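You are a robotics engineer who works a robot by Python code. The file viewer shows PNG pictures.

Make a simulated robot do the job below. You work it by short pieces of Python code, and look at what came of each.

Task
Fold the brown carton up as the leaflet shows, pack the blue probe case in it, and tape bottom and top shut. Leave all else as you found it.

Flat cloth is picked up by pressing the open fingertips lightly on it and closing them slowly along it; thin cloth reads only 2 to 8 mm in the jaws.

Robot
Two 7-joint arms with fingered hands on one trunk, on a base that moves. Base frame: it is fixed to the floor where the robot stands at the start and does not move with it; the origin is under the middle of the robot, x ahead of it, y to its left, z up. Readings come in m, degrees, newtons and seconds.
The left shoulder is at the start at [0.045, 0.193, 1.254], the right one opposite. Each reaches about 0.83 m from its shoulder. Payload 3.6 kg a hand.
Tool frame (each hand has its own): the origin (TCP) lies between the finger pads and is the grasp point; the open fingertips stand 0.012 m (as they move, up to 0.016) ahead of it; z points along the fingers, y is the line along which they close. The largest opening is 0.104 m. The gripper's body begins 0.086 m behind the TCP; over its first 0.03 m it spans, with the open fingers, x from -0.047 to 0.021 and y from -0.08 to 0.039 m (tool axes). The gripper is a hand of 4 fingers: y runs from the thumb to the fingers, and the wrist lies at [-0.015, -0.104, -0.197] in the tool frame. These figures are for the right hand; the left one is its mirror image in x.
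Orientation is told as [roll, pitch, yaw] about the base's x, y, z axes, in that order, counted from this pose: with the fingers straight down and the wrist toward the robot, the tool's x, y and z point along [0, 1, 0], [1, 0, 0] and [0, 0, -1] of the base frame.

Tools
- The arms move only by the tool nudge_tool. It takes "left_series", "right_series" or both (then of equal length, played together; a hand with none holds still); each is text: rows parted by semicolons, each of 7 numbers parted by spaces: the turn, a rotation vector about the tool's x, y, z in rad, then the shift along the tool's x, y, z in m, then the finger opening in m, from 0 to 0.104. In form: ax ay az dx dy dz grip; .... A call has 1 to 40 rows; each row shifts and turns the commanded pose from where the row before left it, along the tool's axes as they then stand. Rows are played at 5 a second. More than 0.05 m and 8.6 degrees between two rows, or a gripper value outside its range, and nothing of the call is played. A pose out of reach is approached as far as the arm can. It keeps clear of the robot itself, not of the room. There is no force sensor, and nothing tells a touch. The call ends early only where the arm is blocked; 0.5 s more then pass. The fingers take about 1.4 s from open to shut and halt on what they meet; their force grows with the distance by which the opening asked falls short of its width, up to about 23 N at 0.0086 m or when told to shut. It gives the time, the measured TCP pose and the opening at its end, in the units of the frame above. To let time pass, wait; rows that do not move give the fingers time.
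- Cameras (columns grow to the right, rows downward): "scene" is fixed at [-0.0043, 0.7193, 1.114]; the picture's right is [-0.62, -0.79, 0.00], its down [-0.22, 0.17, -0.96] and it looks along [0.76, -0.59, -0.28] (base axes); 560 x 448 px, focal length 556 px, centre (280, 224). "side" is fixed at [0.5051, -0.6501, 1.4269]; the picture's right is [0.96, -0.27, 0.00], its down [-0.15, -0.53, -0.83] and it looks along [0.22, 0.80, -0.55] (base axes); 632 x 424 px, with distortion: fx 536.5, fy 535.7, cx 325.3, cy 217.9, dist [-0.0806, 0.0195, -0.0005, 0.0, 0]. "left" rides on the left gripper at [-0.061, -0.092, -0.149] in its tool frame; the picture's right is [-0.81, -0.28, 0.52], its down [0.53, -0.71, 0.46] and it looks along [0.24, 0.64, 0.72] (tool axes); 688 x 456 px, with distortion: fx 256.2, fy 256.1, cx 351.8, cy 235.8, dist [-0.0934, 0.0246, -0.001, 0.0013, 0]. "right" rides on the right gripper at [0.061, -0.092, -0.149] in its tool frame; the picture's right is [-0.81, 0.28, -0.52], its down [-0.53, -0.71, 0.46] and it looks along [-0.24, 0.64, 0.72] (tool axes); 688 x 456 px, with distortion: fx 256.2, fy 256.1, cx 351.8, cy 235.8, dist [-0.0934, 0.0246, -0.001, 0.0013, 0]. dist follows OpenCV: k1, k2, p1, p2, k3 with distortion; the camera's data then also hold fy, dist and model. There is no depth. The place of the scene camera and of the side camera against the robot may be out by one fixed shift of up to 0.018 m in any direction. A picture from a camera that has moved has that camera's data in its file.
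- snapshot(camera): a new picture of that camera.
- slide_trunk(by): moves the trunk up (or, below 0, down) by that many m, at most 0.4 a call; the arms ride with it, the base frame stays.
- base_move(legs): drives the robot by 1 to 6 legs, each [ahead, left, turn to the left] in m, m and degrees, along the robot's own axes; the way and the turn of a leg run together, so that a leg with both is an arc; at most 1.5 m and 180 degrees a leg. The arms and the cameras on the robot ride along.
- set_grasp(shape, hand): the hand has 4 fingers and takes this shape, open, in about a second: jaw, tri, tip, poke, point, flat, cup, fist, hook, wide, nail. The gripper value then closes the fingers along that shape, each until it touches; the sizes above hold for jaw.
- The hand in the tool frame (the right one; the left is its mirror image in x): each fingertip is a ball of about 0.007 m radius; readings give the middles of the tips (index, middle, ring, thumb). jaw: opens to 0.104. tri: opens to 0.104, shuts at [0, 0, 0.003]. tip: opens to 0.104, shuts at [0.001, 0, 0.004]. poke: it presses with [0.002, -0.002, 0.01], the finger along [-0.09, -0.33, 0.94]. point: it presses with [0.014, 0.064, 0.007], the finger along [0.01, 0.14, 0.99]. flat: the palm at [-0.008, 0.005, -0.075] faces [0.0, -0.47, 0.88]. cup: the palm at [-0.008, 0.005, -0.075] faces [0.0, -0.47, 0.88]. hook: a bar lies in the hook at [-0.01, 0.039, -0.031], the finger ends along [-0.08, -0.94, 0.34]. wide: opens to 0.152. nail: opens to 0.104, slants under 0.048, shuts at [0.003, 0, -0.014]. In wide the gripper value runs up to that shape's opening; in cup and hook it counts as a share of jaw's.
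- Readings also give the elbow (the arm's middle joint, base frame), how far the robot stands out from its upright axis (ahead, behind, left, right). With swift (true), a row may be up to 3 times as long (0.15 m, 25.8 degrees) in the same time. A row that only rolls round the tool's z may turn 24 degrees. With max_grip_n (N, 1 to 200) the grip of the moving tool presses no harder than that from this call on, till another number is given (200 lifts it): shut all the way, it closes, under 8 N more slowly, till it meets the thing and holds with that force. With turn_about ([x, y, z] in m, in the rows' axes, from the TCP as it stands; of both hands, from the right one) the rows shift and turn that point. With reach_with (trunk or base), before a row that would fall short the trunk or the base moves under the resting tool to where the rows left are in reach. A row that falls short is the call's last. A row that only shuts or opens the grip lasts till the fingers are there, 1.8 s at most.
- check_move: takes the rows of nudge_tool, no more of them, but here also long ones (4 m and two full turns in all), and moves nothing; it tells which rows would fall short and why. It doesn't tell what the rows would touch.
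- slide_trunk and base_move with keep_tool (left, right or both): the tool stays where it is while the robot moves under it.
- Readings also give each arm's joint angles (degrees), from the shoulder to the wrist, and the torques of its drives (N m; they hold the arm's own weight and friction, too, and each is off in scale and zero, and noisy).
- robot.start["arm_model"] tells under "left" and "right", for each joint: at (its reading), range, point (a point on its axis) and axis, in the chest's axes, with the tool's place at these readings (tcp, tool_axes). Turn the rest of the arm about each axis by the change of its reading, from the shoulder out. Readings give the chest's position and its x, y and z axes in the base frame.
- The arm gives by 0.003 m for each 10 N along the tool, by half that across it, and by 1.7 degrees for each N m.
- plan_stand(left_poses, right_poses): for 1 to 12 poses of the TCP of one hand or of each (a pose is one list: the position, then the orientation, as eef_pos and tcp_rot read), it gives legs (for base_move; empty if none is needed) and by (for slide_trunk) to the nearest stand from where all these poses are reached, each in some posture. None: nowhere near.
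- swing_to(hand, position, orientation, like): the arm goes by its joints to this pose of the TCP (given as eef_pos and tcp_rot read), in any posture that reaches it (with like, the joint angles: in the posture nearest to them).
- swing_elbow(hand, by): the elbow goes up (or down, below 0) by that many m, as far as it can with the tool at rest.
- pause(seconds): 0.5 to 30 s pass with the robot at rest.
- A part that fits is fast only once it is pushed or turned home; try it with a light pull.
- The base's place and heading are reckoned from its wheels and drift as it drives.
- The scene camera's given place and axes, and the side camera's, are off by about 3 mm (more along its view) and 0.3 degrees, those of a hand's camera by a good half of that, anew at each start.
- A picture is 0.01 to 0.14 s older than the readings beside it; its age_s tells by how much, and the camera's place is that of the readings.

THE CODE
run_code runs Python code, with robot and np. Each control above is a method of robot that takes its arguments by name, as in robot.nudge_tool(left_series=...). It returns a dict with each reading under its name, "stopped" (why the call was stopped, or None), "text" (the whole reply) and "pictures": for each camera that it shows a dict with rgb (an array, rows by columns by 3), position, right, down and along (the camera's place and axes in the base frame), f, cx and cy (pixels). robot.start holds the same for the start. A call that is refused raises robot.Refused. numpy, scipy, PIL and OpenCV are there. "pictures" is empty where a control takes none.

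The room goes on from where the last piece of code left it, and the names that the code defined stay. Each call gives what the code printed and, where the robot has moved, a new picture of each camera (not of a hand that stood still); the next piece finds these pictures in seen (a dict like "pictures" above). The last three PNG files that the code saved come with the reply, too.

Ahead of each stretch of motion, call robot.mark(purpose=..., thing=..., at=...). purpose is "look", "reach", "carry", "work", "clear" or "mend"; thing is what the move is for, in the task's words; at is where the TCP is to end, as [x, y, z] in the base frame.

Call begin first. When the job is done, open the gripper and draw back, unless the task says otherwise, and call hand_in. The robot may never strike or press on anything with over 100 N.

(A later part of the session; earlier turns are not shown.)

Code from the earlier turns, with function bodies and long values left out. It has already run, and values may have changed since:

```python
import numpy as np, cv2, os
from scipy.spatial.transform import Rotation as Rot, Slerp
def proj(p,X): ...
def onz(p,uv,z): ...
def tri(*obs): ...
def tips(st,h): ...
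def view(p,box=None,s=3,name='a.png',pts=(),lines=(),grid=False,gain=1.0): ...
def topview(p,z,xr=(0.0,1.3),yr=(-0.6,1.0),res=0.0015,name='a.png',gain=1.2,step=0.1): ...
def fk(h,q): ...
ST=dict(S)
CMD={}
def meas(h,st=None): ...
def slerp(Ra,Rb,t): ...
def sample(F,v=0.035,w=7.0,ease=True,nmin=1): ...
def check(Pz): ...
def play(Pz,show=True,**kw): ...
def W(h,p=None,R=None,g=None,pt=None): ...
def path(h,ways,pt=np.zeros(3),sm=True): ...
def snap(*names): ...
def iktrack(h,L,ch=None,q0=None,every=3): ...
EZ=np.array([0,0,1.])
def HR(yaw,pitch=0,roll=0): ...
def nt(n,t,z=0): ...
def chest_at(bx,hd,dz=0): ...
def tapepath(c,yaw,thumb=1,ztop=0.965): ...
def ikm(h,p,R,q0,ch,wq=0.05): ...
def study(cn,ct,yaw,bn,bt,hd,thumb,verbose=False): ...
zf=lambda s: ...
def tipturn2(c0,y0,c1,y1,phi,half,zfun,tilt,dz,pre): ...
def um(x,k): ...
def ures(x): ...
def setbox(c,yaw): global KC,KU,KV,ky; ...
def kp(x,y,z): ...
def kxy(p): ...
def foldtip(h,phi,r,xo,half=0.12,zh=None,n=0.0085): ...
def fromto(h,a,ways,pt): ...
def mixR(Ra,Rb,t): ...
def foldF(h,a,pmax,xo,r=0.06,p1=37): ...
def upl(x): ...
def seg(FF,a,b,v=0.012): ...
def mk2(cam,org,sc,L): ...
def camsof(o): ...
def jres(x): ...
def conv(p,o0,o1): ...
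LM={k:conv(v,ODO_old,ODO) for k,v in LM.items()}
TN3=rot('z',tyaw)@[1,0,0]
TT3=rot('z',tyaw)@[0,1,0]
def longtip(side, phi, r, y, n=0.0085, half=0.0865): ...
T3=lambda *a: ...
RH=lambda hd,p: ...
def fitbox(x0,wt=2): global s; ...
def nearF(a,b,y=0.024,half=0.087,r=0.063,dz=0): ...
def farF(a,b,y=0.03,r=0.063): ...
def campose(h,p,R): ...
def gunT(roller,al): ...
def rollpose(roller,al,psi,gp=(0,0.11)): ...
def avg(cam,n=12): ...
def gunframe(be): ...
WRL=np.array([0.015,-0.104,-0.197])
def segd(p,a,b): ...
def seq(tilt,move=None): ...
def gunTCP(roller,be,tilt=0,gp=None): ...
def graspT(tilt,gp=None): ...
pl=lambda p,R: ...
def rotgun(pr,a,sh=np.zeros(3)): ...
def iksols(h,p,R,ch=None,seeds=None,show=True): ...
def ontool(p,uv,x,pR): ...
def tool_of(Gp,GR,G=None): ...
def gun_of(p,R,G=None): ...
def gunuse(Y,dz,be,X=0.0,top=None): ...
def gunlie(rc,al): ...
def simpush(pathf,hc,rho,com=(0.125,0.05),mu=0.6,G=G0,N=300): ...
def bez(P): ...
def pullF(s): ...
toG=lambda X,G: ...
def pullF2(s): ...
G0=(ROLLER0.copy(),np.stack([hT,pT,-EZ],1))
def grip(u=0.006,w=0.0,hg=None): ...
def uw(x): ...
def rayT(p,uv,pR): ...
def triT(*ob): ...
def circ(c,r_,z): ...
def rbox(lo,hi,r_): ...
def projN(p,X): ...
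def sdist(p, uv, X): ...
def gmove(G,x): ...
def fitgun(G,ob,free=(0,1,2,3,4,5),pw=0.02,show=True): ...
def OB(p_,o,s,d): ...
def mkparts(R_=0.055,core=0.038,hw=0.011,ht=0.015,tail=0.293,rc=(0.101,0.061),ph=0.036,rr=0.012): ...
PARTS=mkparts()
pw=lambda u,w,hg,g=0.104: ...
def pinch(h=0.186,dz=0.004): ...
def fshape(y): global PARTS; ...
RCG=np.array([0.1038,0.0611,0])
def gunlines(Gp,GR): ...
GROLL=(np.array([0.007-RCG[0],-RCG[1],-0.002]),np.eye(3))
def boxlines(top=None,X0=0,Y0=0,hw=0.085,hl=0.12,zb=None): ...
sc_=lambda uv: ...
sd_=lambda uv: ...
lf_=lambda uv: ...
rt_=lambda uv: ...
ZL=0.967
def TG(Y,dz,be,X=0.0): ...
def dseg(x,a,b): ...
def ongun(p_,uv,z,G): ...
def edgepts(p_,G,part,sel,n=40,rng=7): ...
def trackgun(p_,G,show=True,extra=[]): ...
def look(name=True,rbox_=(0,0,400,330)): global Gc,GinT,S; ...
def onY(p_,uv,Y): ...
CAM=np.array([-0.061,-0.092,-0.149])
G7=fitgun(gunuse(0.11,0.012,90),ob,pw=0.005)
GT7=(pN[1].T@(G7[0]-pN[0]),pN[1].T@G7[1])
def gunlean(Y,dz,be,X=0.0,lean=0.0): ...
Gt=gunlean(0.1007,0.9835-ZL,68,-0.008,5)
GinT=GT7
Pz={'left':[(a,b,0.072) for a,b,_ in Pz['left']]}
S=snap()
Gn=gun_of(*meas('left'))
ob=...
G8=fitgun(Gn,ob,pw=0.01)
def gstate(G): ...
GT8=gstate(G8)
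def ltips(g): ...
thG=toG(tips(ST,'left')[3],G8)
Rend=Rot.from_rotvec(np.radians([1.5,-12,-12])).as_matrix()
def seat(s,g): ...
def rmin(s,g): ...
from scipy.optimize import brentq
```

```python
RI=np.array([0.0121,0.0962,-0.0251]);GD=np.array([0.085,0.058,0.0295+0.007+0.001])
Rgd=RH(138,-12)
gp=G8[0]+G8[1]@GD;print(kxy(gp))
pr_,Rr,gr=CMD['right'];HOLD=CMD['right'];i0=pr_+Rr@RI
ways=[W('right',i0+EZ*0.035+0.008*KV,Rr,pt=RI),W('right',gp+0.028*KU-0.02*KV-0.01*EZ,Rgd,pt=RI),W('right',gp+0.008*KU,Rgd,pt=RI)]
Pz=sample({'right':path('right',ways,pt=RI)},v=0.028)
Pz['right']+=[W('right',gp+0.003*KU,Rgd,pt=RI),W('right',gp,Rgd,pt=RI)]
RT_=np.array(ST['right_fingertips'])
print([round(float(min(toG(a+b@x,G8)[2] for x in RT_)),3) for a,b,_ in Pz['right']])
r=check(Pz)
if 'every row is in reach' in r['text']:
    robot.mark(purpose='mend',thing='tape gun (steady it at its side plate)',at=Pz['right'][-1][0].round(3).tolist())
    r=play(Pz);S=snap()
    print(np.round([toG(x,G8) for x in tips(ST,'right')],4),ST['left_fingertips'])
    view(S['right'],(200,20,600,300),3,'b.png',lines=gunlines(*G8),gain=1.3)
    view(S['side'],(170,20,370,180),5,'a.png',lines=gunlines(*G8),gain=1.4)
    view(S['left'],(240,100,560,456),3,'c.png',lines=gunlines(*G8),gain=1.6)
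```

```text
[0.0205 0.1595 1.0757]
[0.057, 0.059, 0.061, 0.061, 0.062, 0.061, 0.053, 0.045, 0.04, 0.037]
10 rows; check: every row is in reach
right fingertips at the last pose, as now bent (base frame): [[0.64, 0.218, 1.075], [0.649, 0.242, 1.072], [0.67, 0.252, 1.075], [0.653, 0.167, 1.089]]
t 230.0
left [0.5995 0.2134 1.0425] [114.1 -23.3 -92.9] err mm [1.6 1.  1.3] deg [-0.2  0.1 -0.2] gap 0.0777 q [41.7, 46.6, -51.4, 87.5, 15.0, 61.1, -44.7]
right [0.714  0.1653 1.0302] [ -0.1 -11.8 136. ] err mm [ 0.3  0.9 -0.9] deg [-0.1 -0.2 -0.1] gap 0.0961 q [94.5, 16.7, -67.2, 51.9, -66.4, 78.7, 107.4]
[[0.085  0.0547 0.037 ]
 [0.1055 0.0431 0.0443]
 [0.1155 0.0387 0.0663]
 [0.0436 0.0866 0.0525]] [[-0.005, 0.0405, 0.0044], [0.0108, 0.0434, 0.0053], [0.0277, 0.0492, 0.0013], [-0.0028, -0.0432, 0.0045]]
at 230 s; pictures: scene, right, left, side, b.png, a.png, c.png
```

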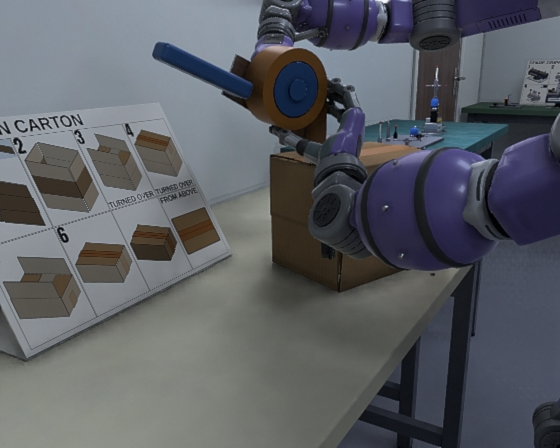

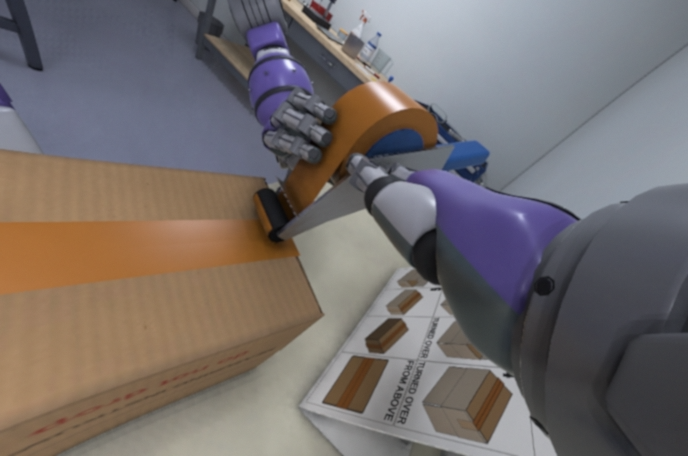

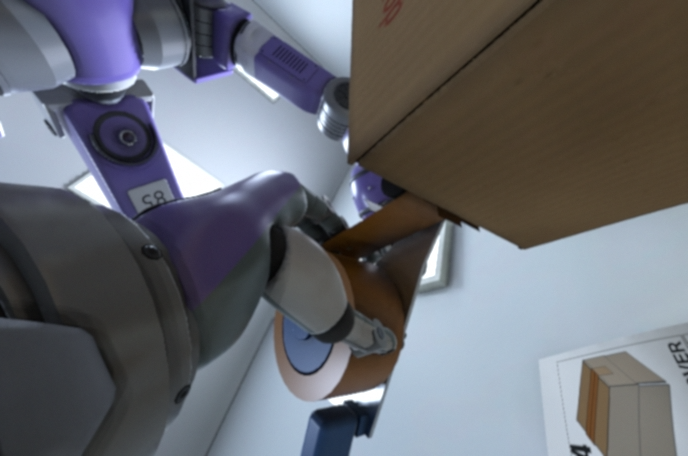

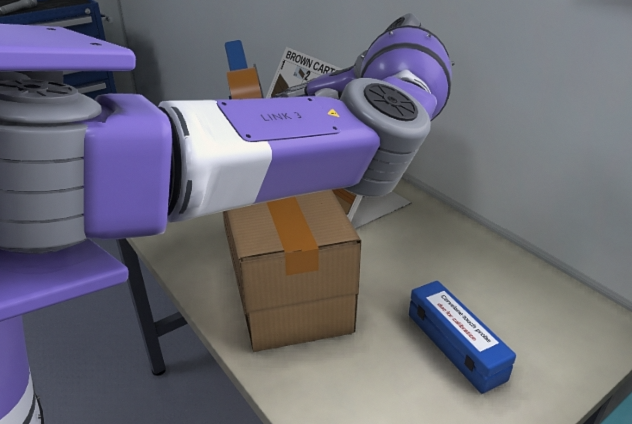

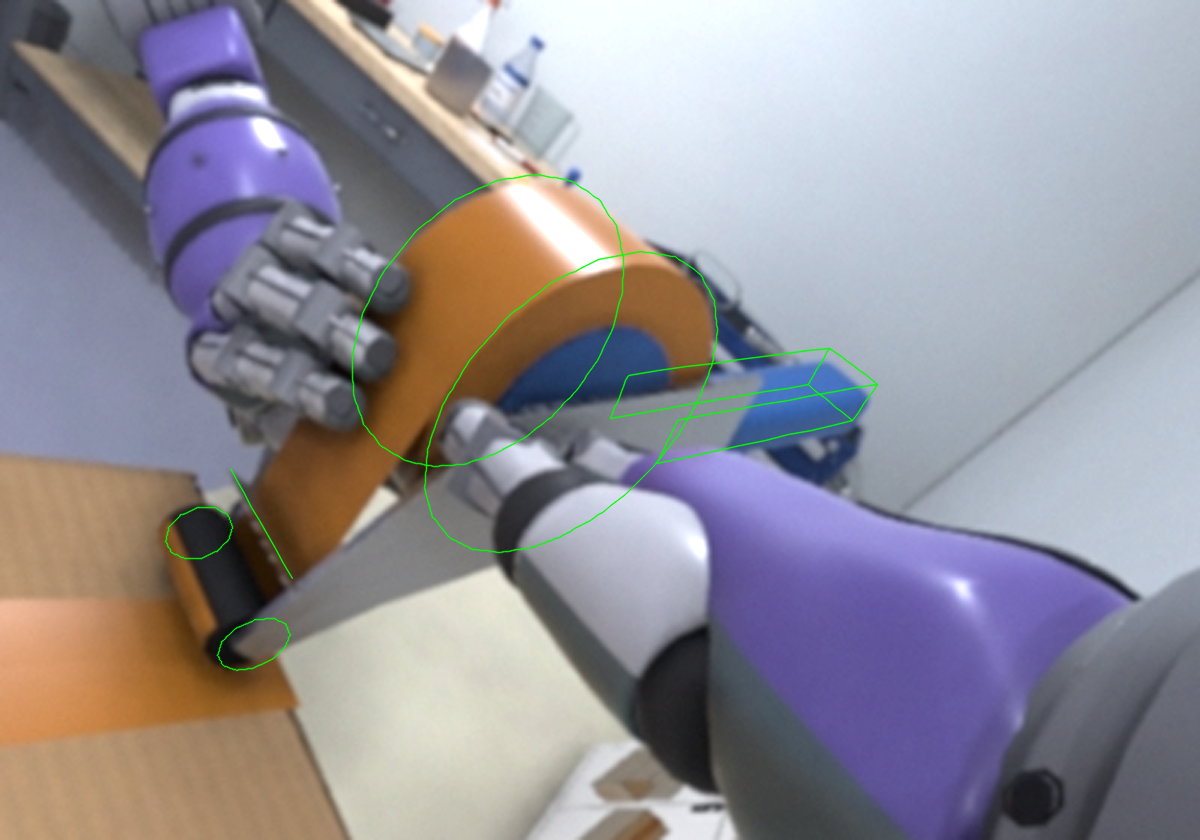

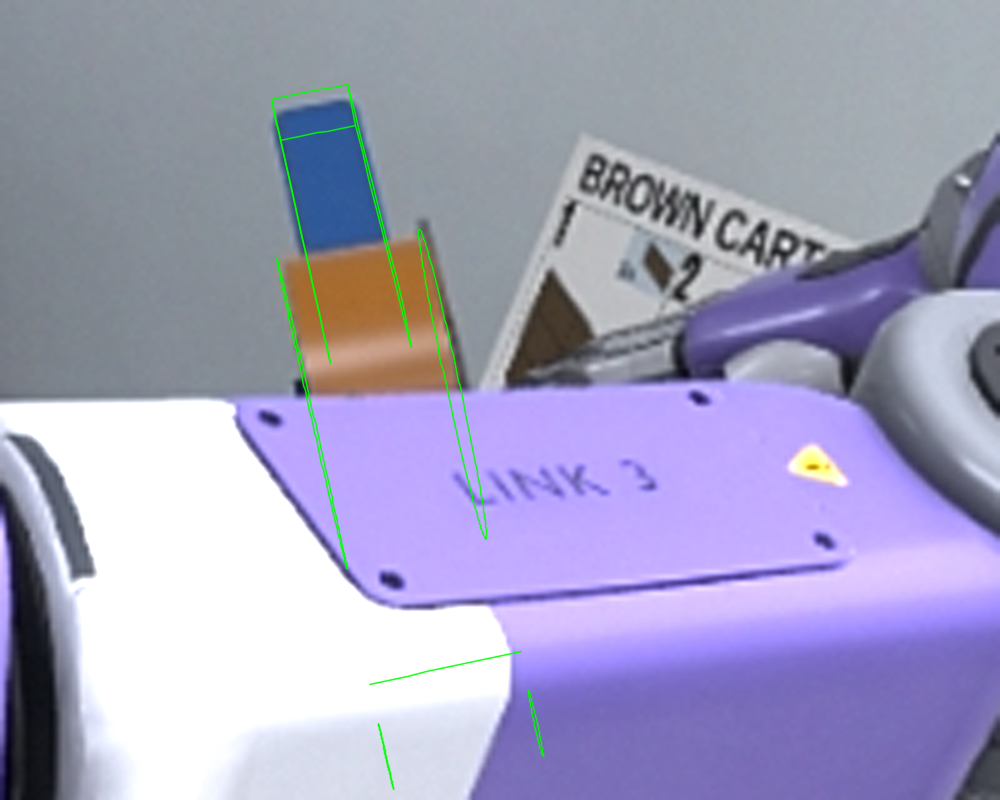

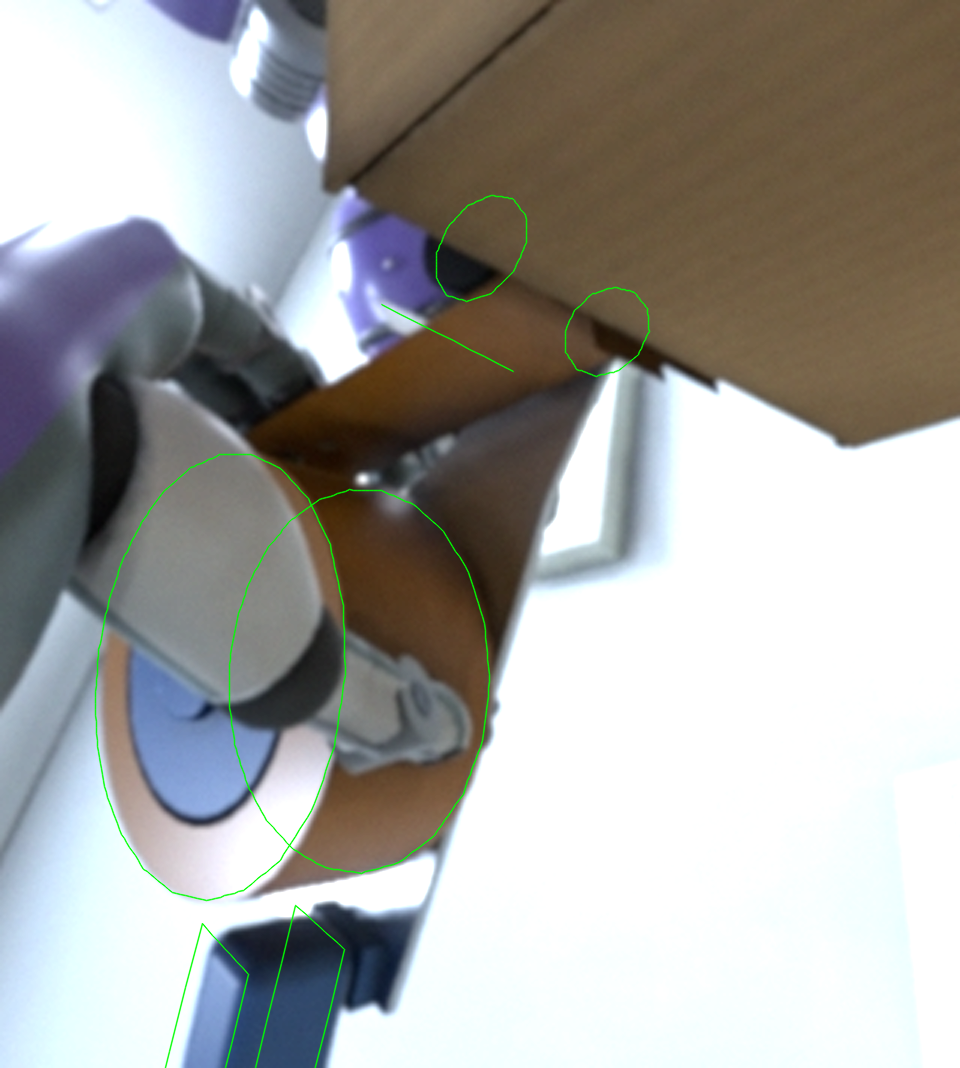

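```python
steps=[(0,0.082),(0.14,0.0875),(0.29,0.0925),(0.45,0.0965),(0.62,0.100),(0.8,0.103),(0.84,0.103),(0.84,0.103)]
Ll=[];Lr=[]
for s,g in steps:
    u=s/0.84;Gs=gunlean(0.1035,np.interp(u,[0,1],[0.9855,0.9835])-ZL,68-19*u,-0.0055,7-3*u)
    Ll.append((*tool_of(*Gs,G=seat(s,g)),g));Lr.append(W('right',Gs[0]+Gs[1]@(GD+[0,0.002,0]),Rgd,pt=RI))
Pz={'left':Ll,'right':Lr}
print([np.round((a-CMD['left'][0])*1000).tolist() for a,b,g in Ll])
r=check(Pz)
if 'short' not in r['text']:
    robot.mark(purpose='mend',thing='tape gun (seat it again in the grip)',at=Ll[-1][0].round(3).tolist())
    r=play(Pz);S=snap();Gn=Gs
    print(ST['left_fingertips'],ST['left_joint torques'])
    view(S['right'],(200,20,600,300),3,'b.png',lines=gunlines(*Gn),gain=1.3)
    view(S['scene'],(130,0,420,220),4,'a.png',lines=gunlines(*Gn),gain=1.6)
    view(S['left'],(200,130,600,456),3,'c.png',lines=gunlines(*Gn),gain=1.6)
```

```text
[[3.0, -3.0, 2.0], [4.0, -6.0, 9.0], [4.0, -10.0, 17.0], [4.0, -14.0, 25.0], [5.0, -18.0, 33.0], [6.0, -22.0, 41.0], [6.0, -23.0, 42.0], [6.0, -23.0, 42.0]]
8 rows; check: every row is in reach
left fingertips at the last pose, as now bent (base frame): [[0.606, 0.152, 1.102], [0.603, 0.159, 1.117], [0.594, 0.163, 1.133], [0.612, 0.225, 1.06]]
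right fingertips at the last pose, as now bent (base frame): [[0.644, 0.187, 1.086], [0.651, 0.21, 1.083], [0.674, 0.22, 1.086], [0.656, 0.136, 1.1]]
t 232.7
left [0.6049 0.1897 1.0835] [107.5 -31.6 -94.6] err mm [ 0.7 -0.  -0.1] deg [ 0.1  0.2 -0.2] gap 0.105 q [42.7, 50.9, -51.0, 100.3, 20.0, 49.7, -36.3]
right [0.7166 0.1338 1.0421] [ -0.1 -11.8 136. ] err mm [-0.4  0.8 -0.3] deg [-0.1 -0.2 -0.1] gap 0.0 q [93.7, 23.5, -66.5, 61.2, -65.6, 78.9, 110.6]
[[-0.0055, 0.0581, 0.003], [0.011, 0.0599, 0.0034], [0.0282, 0.0594, -0.0005], [0.0003, -0.0586, 0.002]] [8.87, 6.47, 6.86, 4.03, 0.56, 0.66, 0.09]
at 233 s; pictures: scene, right, left, side, b.png, a.png, c.png
```

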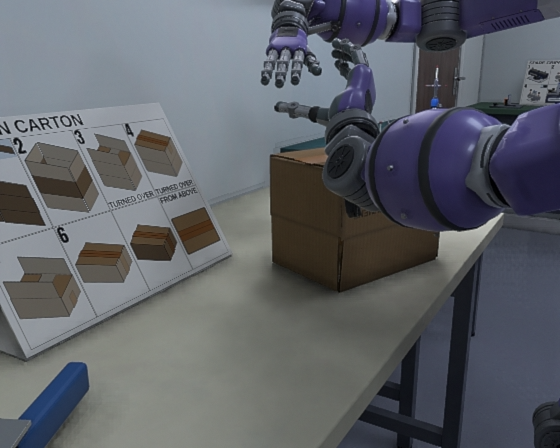

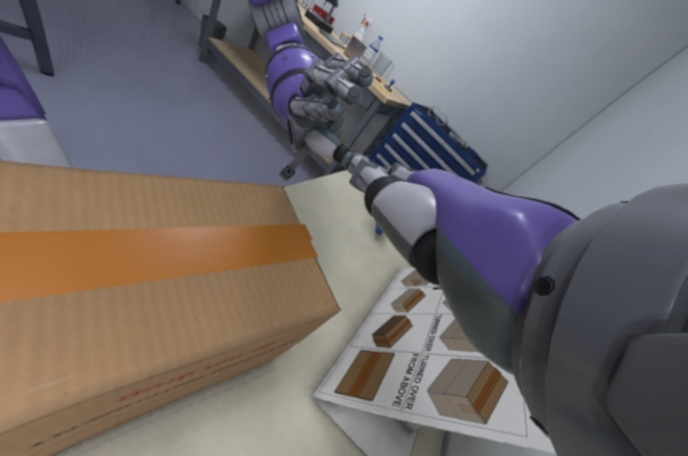

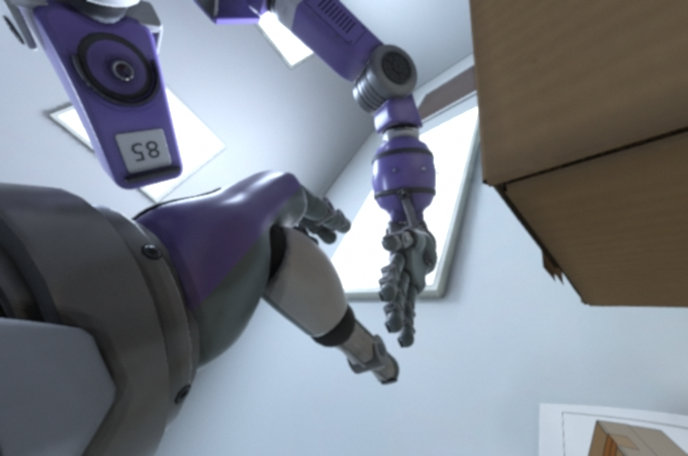

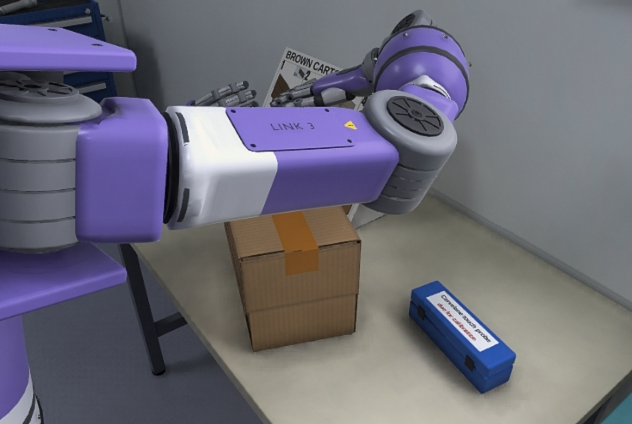

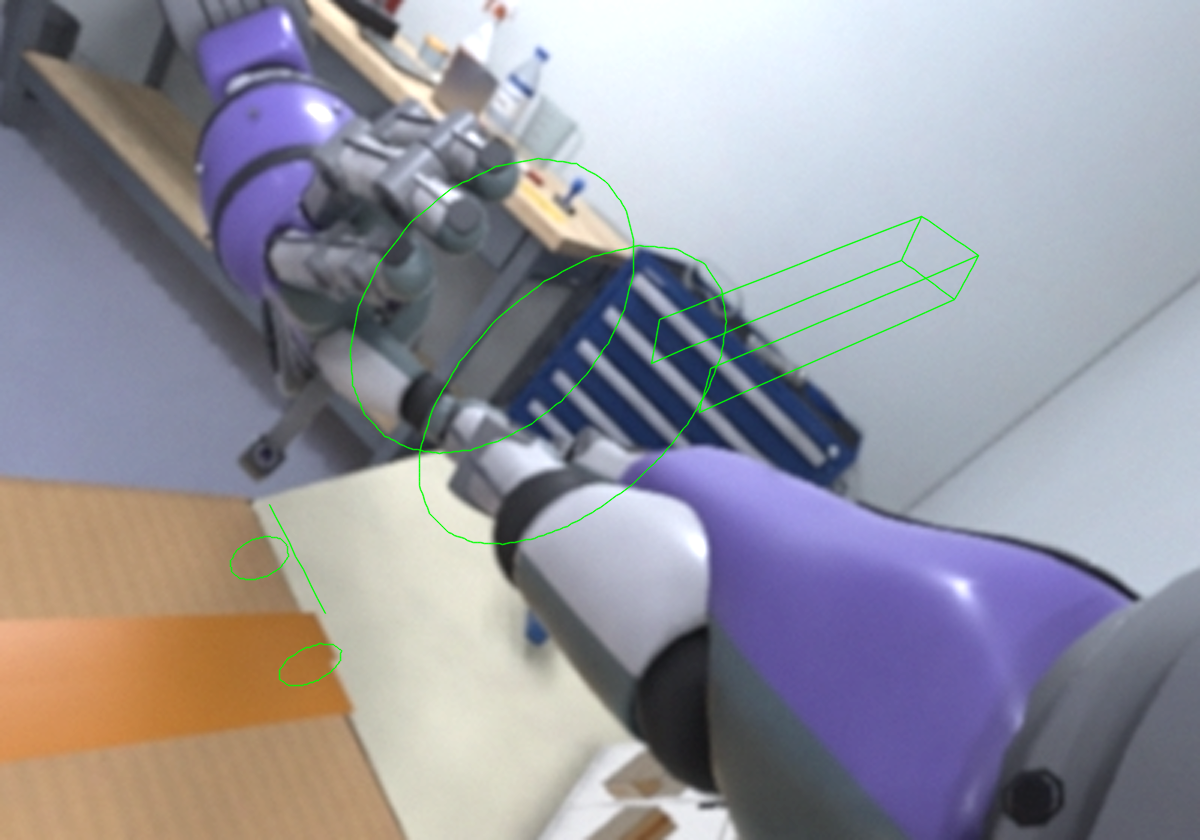

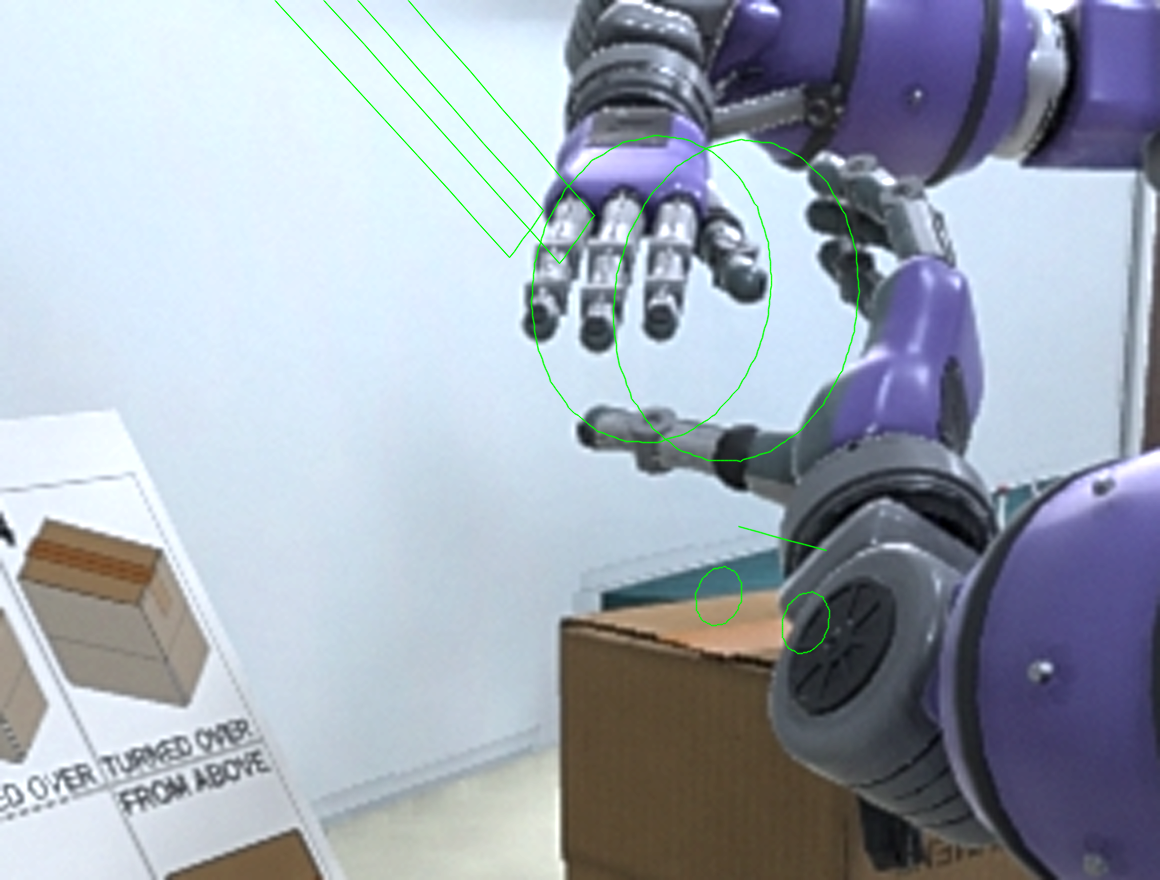

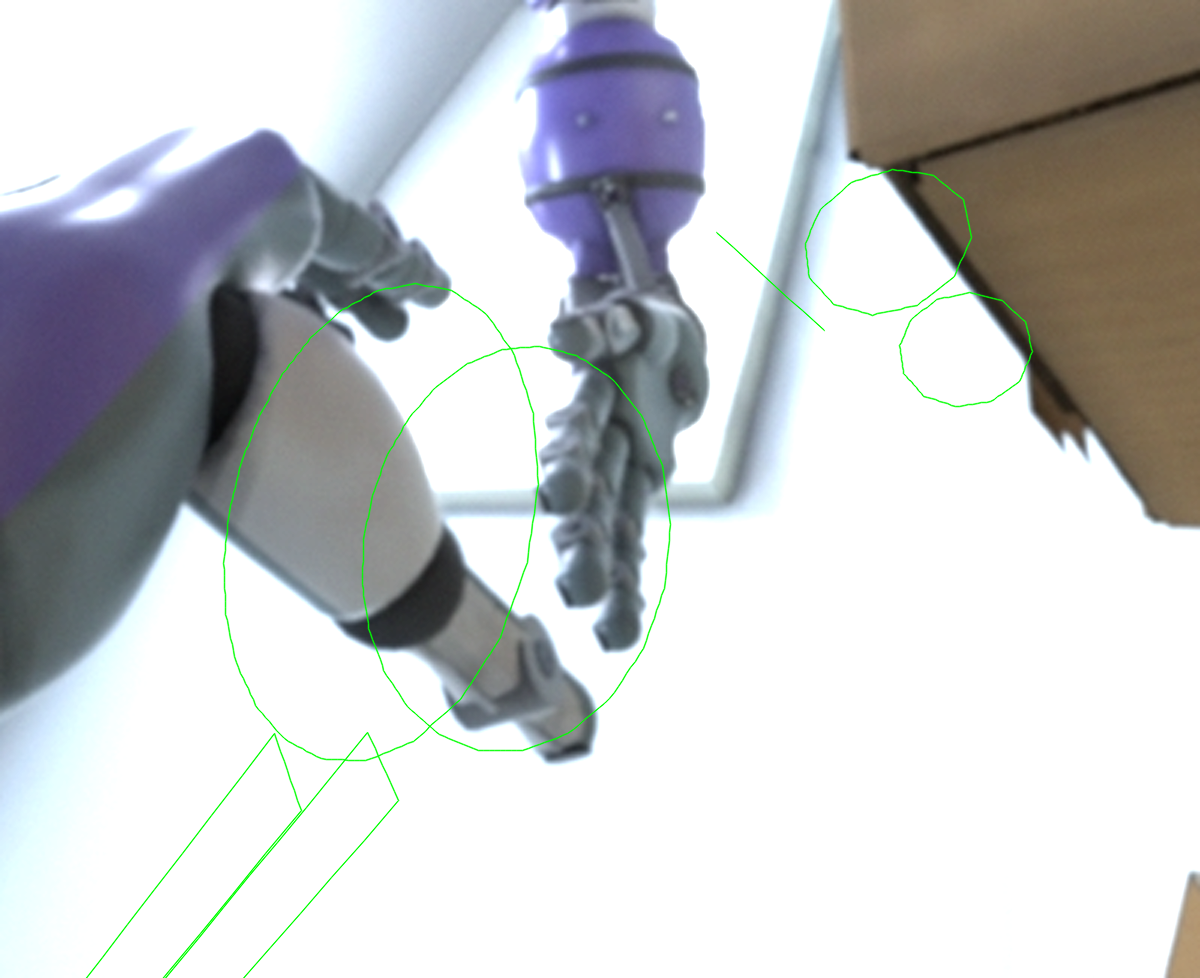

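```python
pa=avg('scene',4)
view(pa,(0,300,200,448),6,'a.png',gain=1.5)
print('tail',onz(pa,np.array([76.,370.]),0.81),'root',onz(pa,np.array([30.,425.]),0.815),'plate',onz(pa,np.array([28.,420.]),0.843))
print('leaflet corners',onz(pa,np.array([26.,358.]),0.7795),onz(pa,np.array([231.,255.]),0.7795),LM['lfL'],LM['lfR'])
view(S['right'],(240,180,400,330),7,'b.png',gain=1.3)
view(avg('side',3),(210,190,380,360),6,'c.png',gain=1.5)
```

```text
0.6030744476915783
tail [0.5132 0.5764 0.81  ] root [0.4379 0.6386 0.815 ] plate [0.4023 0.6453 0.843 ]
leaflet corners [0.6299 0.601  0.7795] [0.7962 0.2125 0.7795] [0.6212 0.6031 0.78  ] [0.7773 0.2161 0.78  ]
0.5375129515368661
at 233 s; pictures: a.png, b.png, c.png
```

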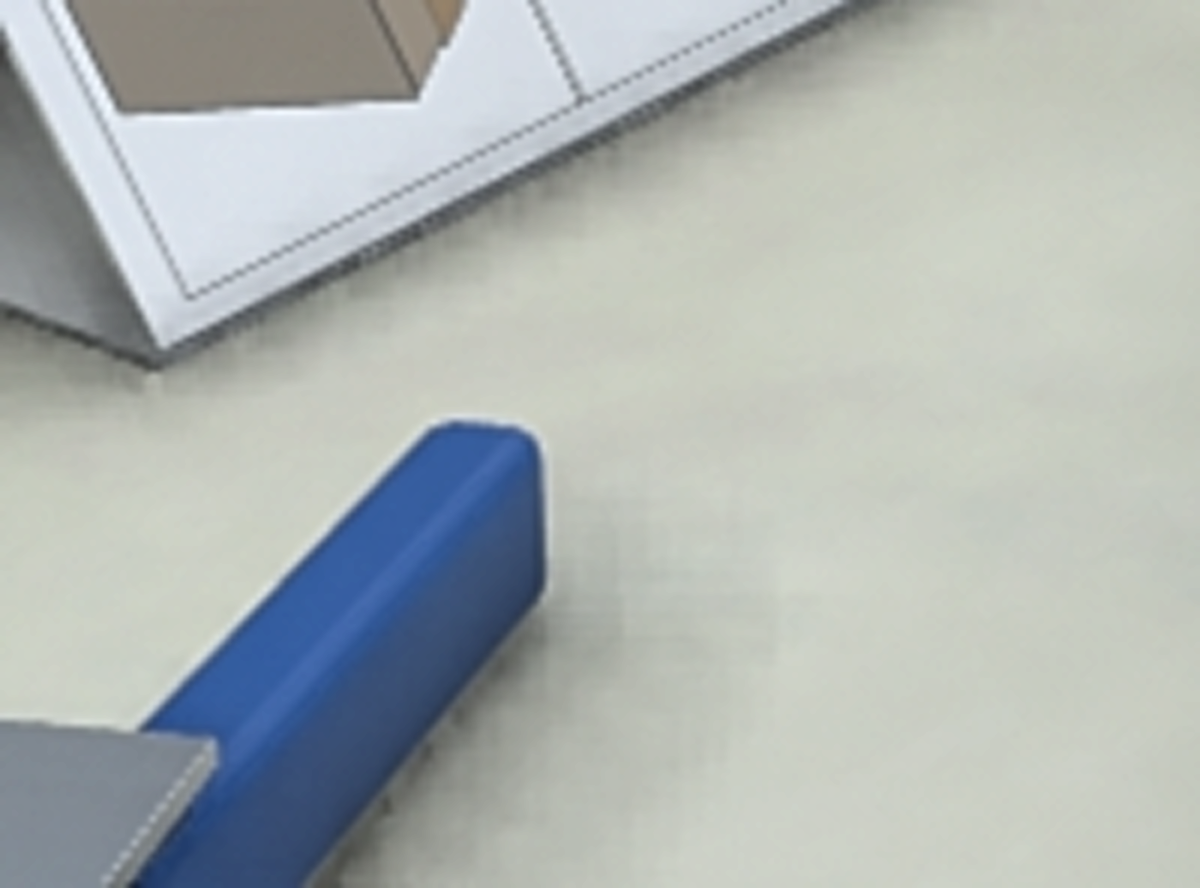

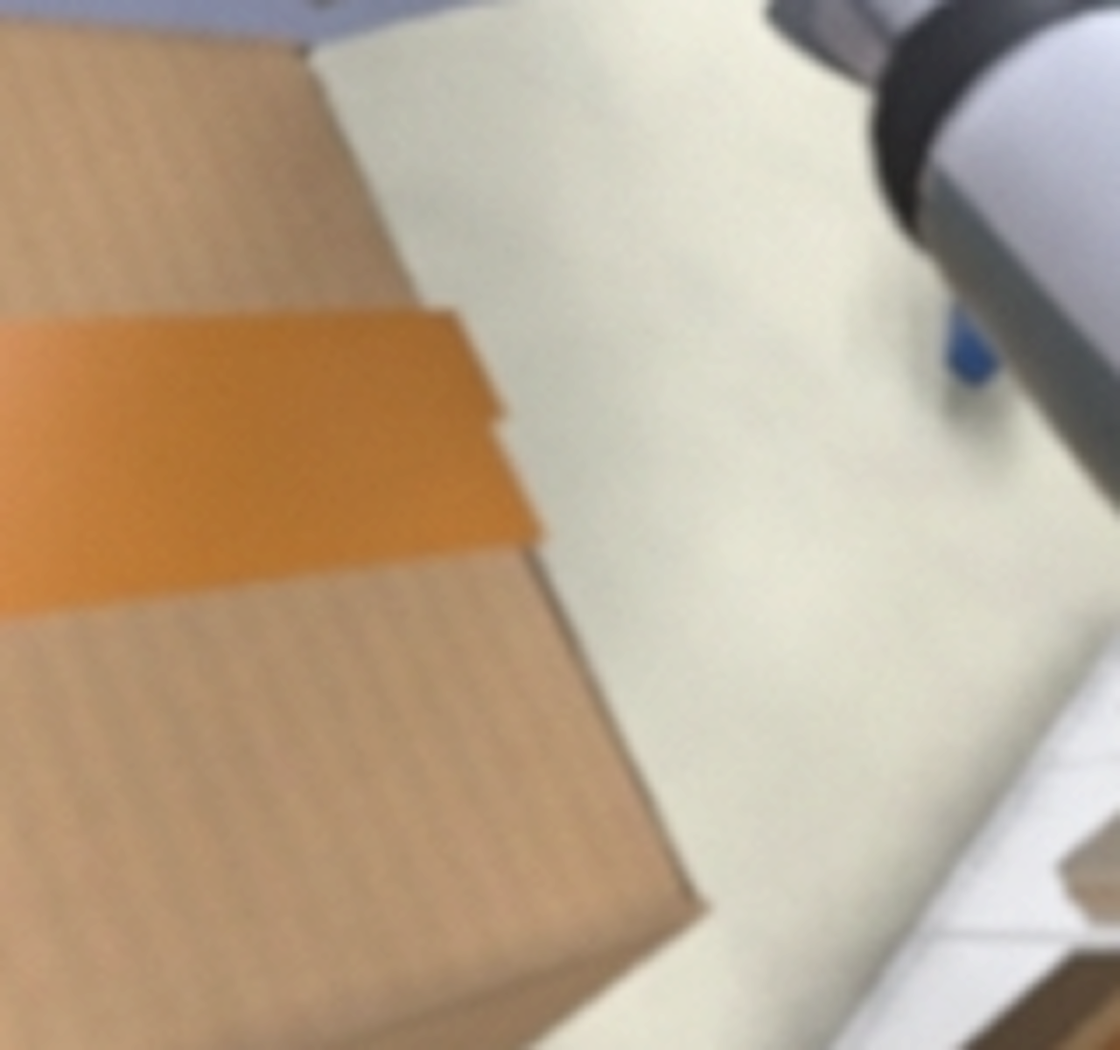

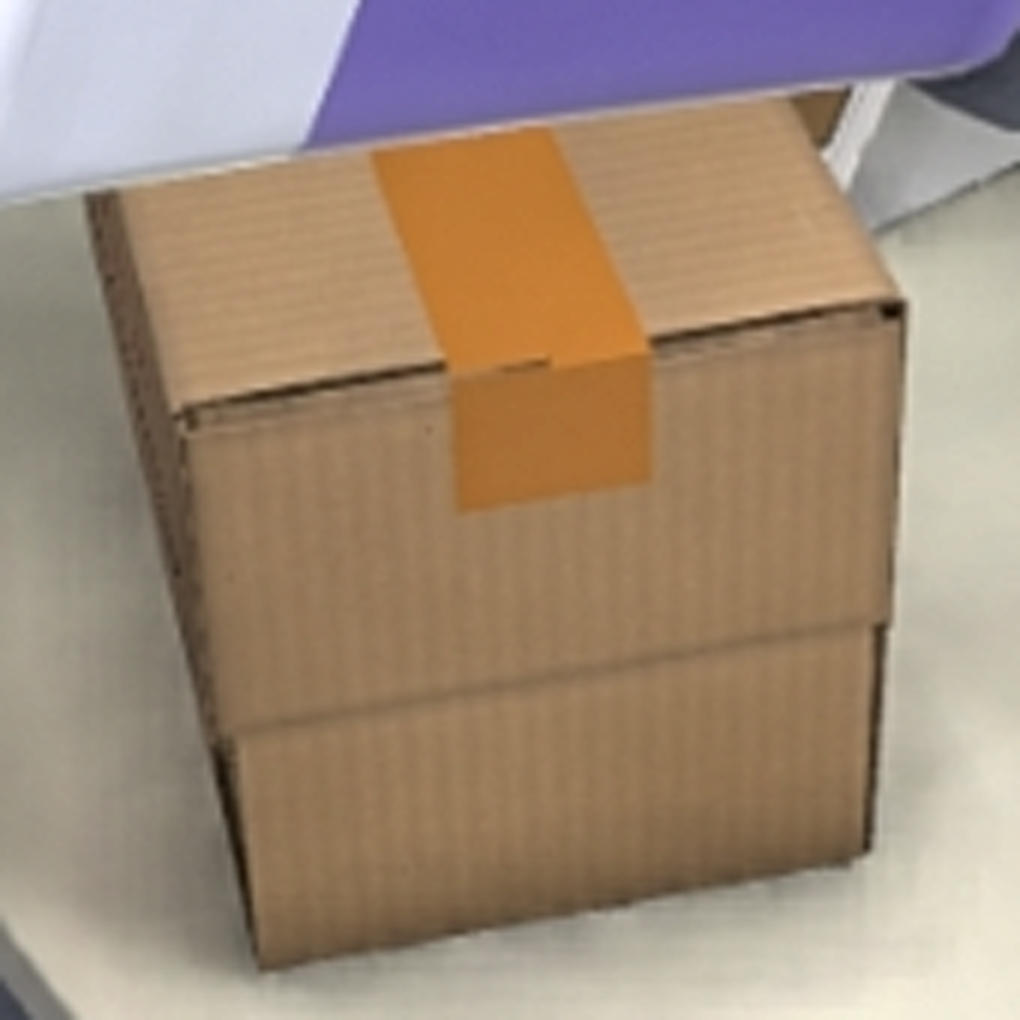

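```python
import inspect
for c in ['scene','side','left']:
    p=snap(c)
    from PIL import Image
    im=Image.fromarray(p['rgb']); im=im.resize((im.width*2,im.height*2),Image.LANCZOS); im.save(f'cur_{c}.png')
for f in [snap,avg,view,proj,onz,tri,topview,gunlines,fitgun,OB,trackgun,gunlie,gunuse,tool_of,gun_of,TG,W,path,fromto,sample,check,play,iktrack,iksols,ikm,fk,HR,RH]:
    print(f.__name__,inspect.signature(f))
print(PARTS.keys())
print(GROLL, GinT)
```

```text
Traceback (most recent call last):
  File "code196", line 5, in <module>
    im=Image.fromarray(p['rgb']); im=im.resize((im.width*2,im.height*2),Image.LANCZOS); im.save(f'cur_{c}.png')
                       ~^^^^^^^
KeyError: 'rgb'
at 233 s; pictures: none, as the robot has not moved
```

```python
import inspect
S=snap()
for c in ['scene','side','left']:
    view(S[c],None,2,f'cur_{c}.png')
```

```text
at 233 s; pictures: cur_scene.png, cur_side.png, cur_left.png
```

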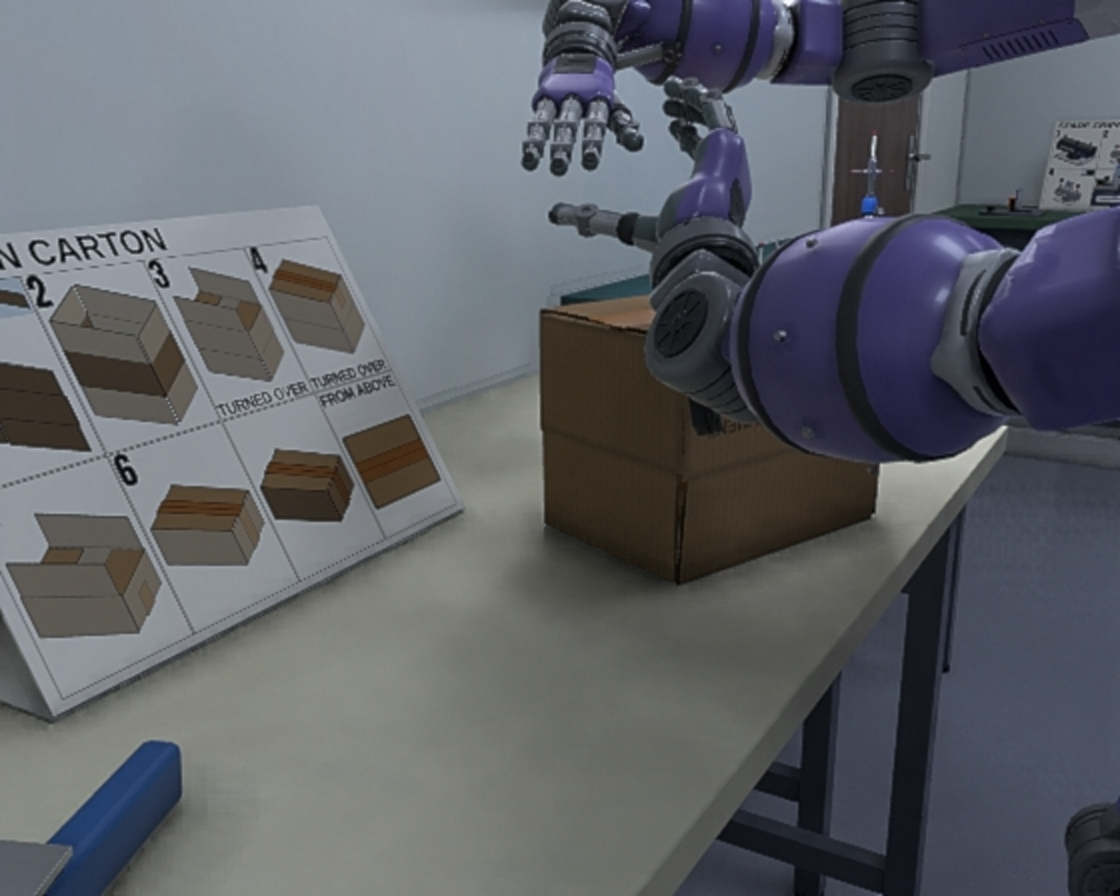

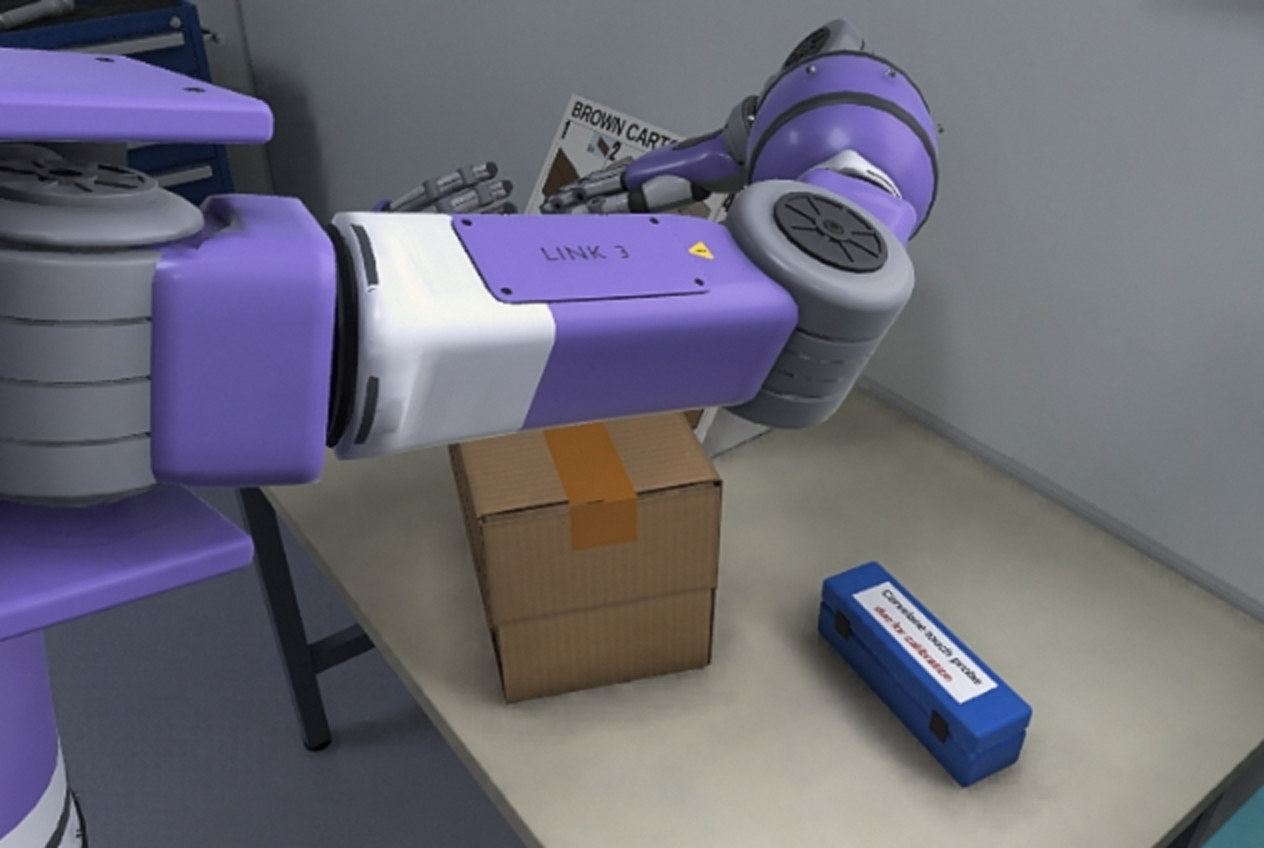

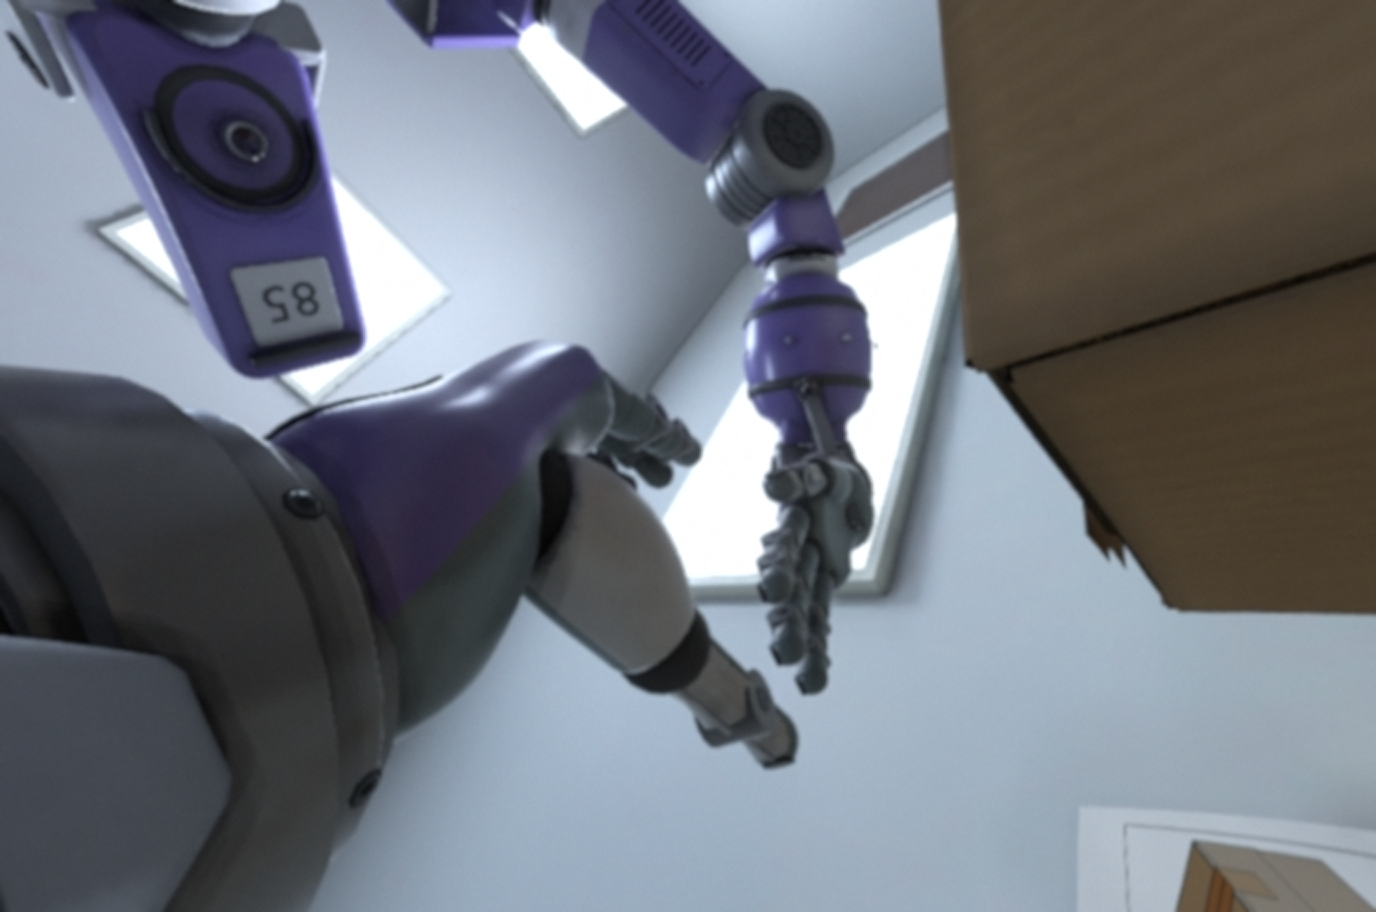

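```python
A=avg('scene',10)
view(A,(0,340,140,448),8,'a.png',gain=1.3)
print(G0)
print(CMD['left'],CMD['right'])
print(ST.keys())
print(TN3,TT3)
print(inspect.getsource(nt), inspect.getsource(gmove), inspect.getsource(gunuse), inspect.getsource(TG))
```

```text
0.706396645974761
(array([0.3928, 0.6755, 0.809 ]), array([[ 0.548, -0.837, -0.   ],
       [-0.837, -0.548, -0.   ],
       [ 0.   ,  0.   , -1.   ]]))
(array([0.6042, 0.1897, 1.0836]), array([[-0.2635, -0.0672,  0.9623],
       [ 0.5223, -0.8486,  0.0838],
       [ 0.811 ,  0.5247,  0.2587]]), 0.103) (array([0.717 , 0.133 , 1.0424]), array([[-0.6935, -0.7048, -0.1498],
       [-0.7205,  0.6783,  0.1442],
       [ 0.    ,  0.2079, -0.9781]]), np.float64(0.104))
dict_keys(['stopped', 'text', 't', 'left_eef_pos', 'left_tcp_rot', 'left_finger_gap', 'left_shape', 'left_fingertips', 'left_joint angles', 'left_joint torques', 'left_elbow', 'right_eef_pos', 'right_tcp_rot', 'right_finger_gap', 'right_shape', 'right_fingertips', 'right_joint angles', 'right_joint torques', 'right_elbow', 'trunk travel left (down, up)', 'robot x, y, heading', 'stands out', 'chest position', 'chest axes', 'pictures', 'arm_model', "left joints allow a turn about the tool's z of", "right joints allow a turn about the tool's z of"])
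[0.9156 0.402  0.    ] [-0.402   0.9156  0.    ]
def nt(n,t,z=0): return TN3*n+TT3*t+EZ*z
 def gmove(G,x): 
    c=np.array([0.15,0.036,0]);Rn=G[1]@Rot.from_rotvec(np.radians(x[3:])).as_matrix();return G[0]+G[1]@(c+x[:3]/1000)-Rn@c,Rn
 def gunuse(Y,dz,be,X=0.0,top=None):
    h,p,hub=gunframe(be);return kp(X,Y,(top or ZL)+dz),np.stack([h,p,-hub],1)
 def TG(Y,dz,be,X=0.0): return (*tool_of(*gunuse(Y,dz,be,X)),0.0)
at 233 s; pictures: a.png
```

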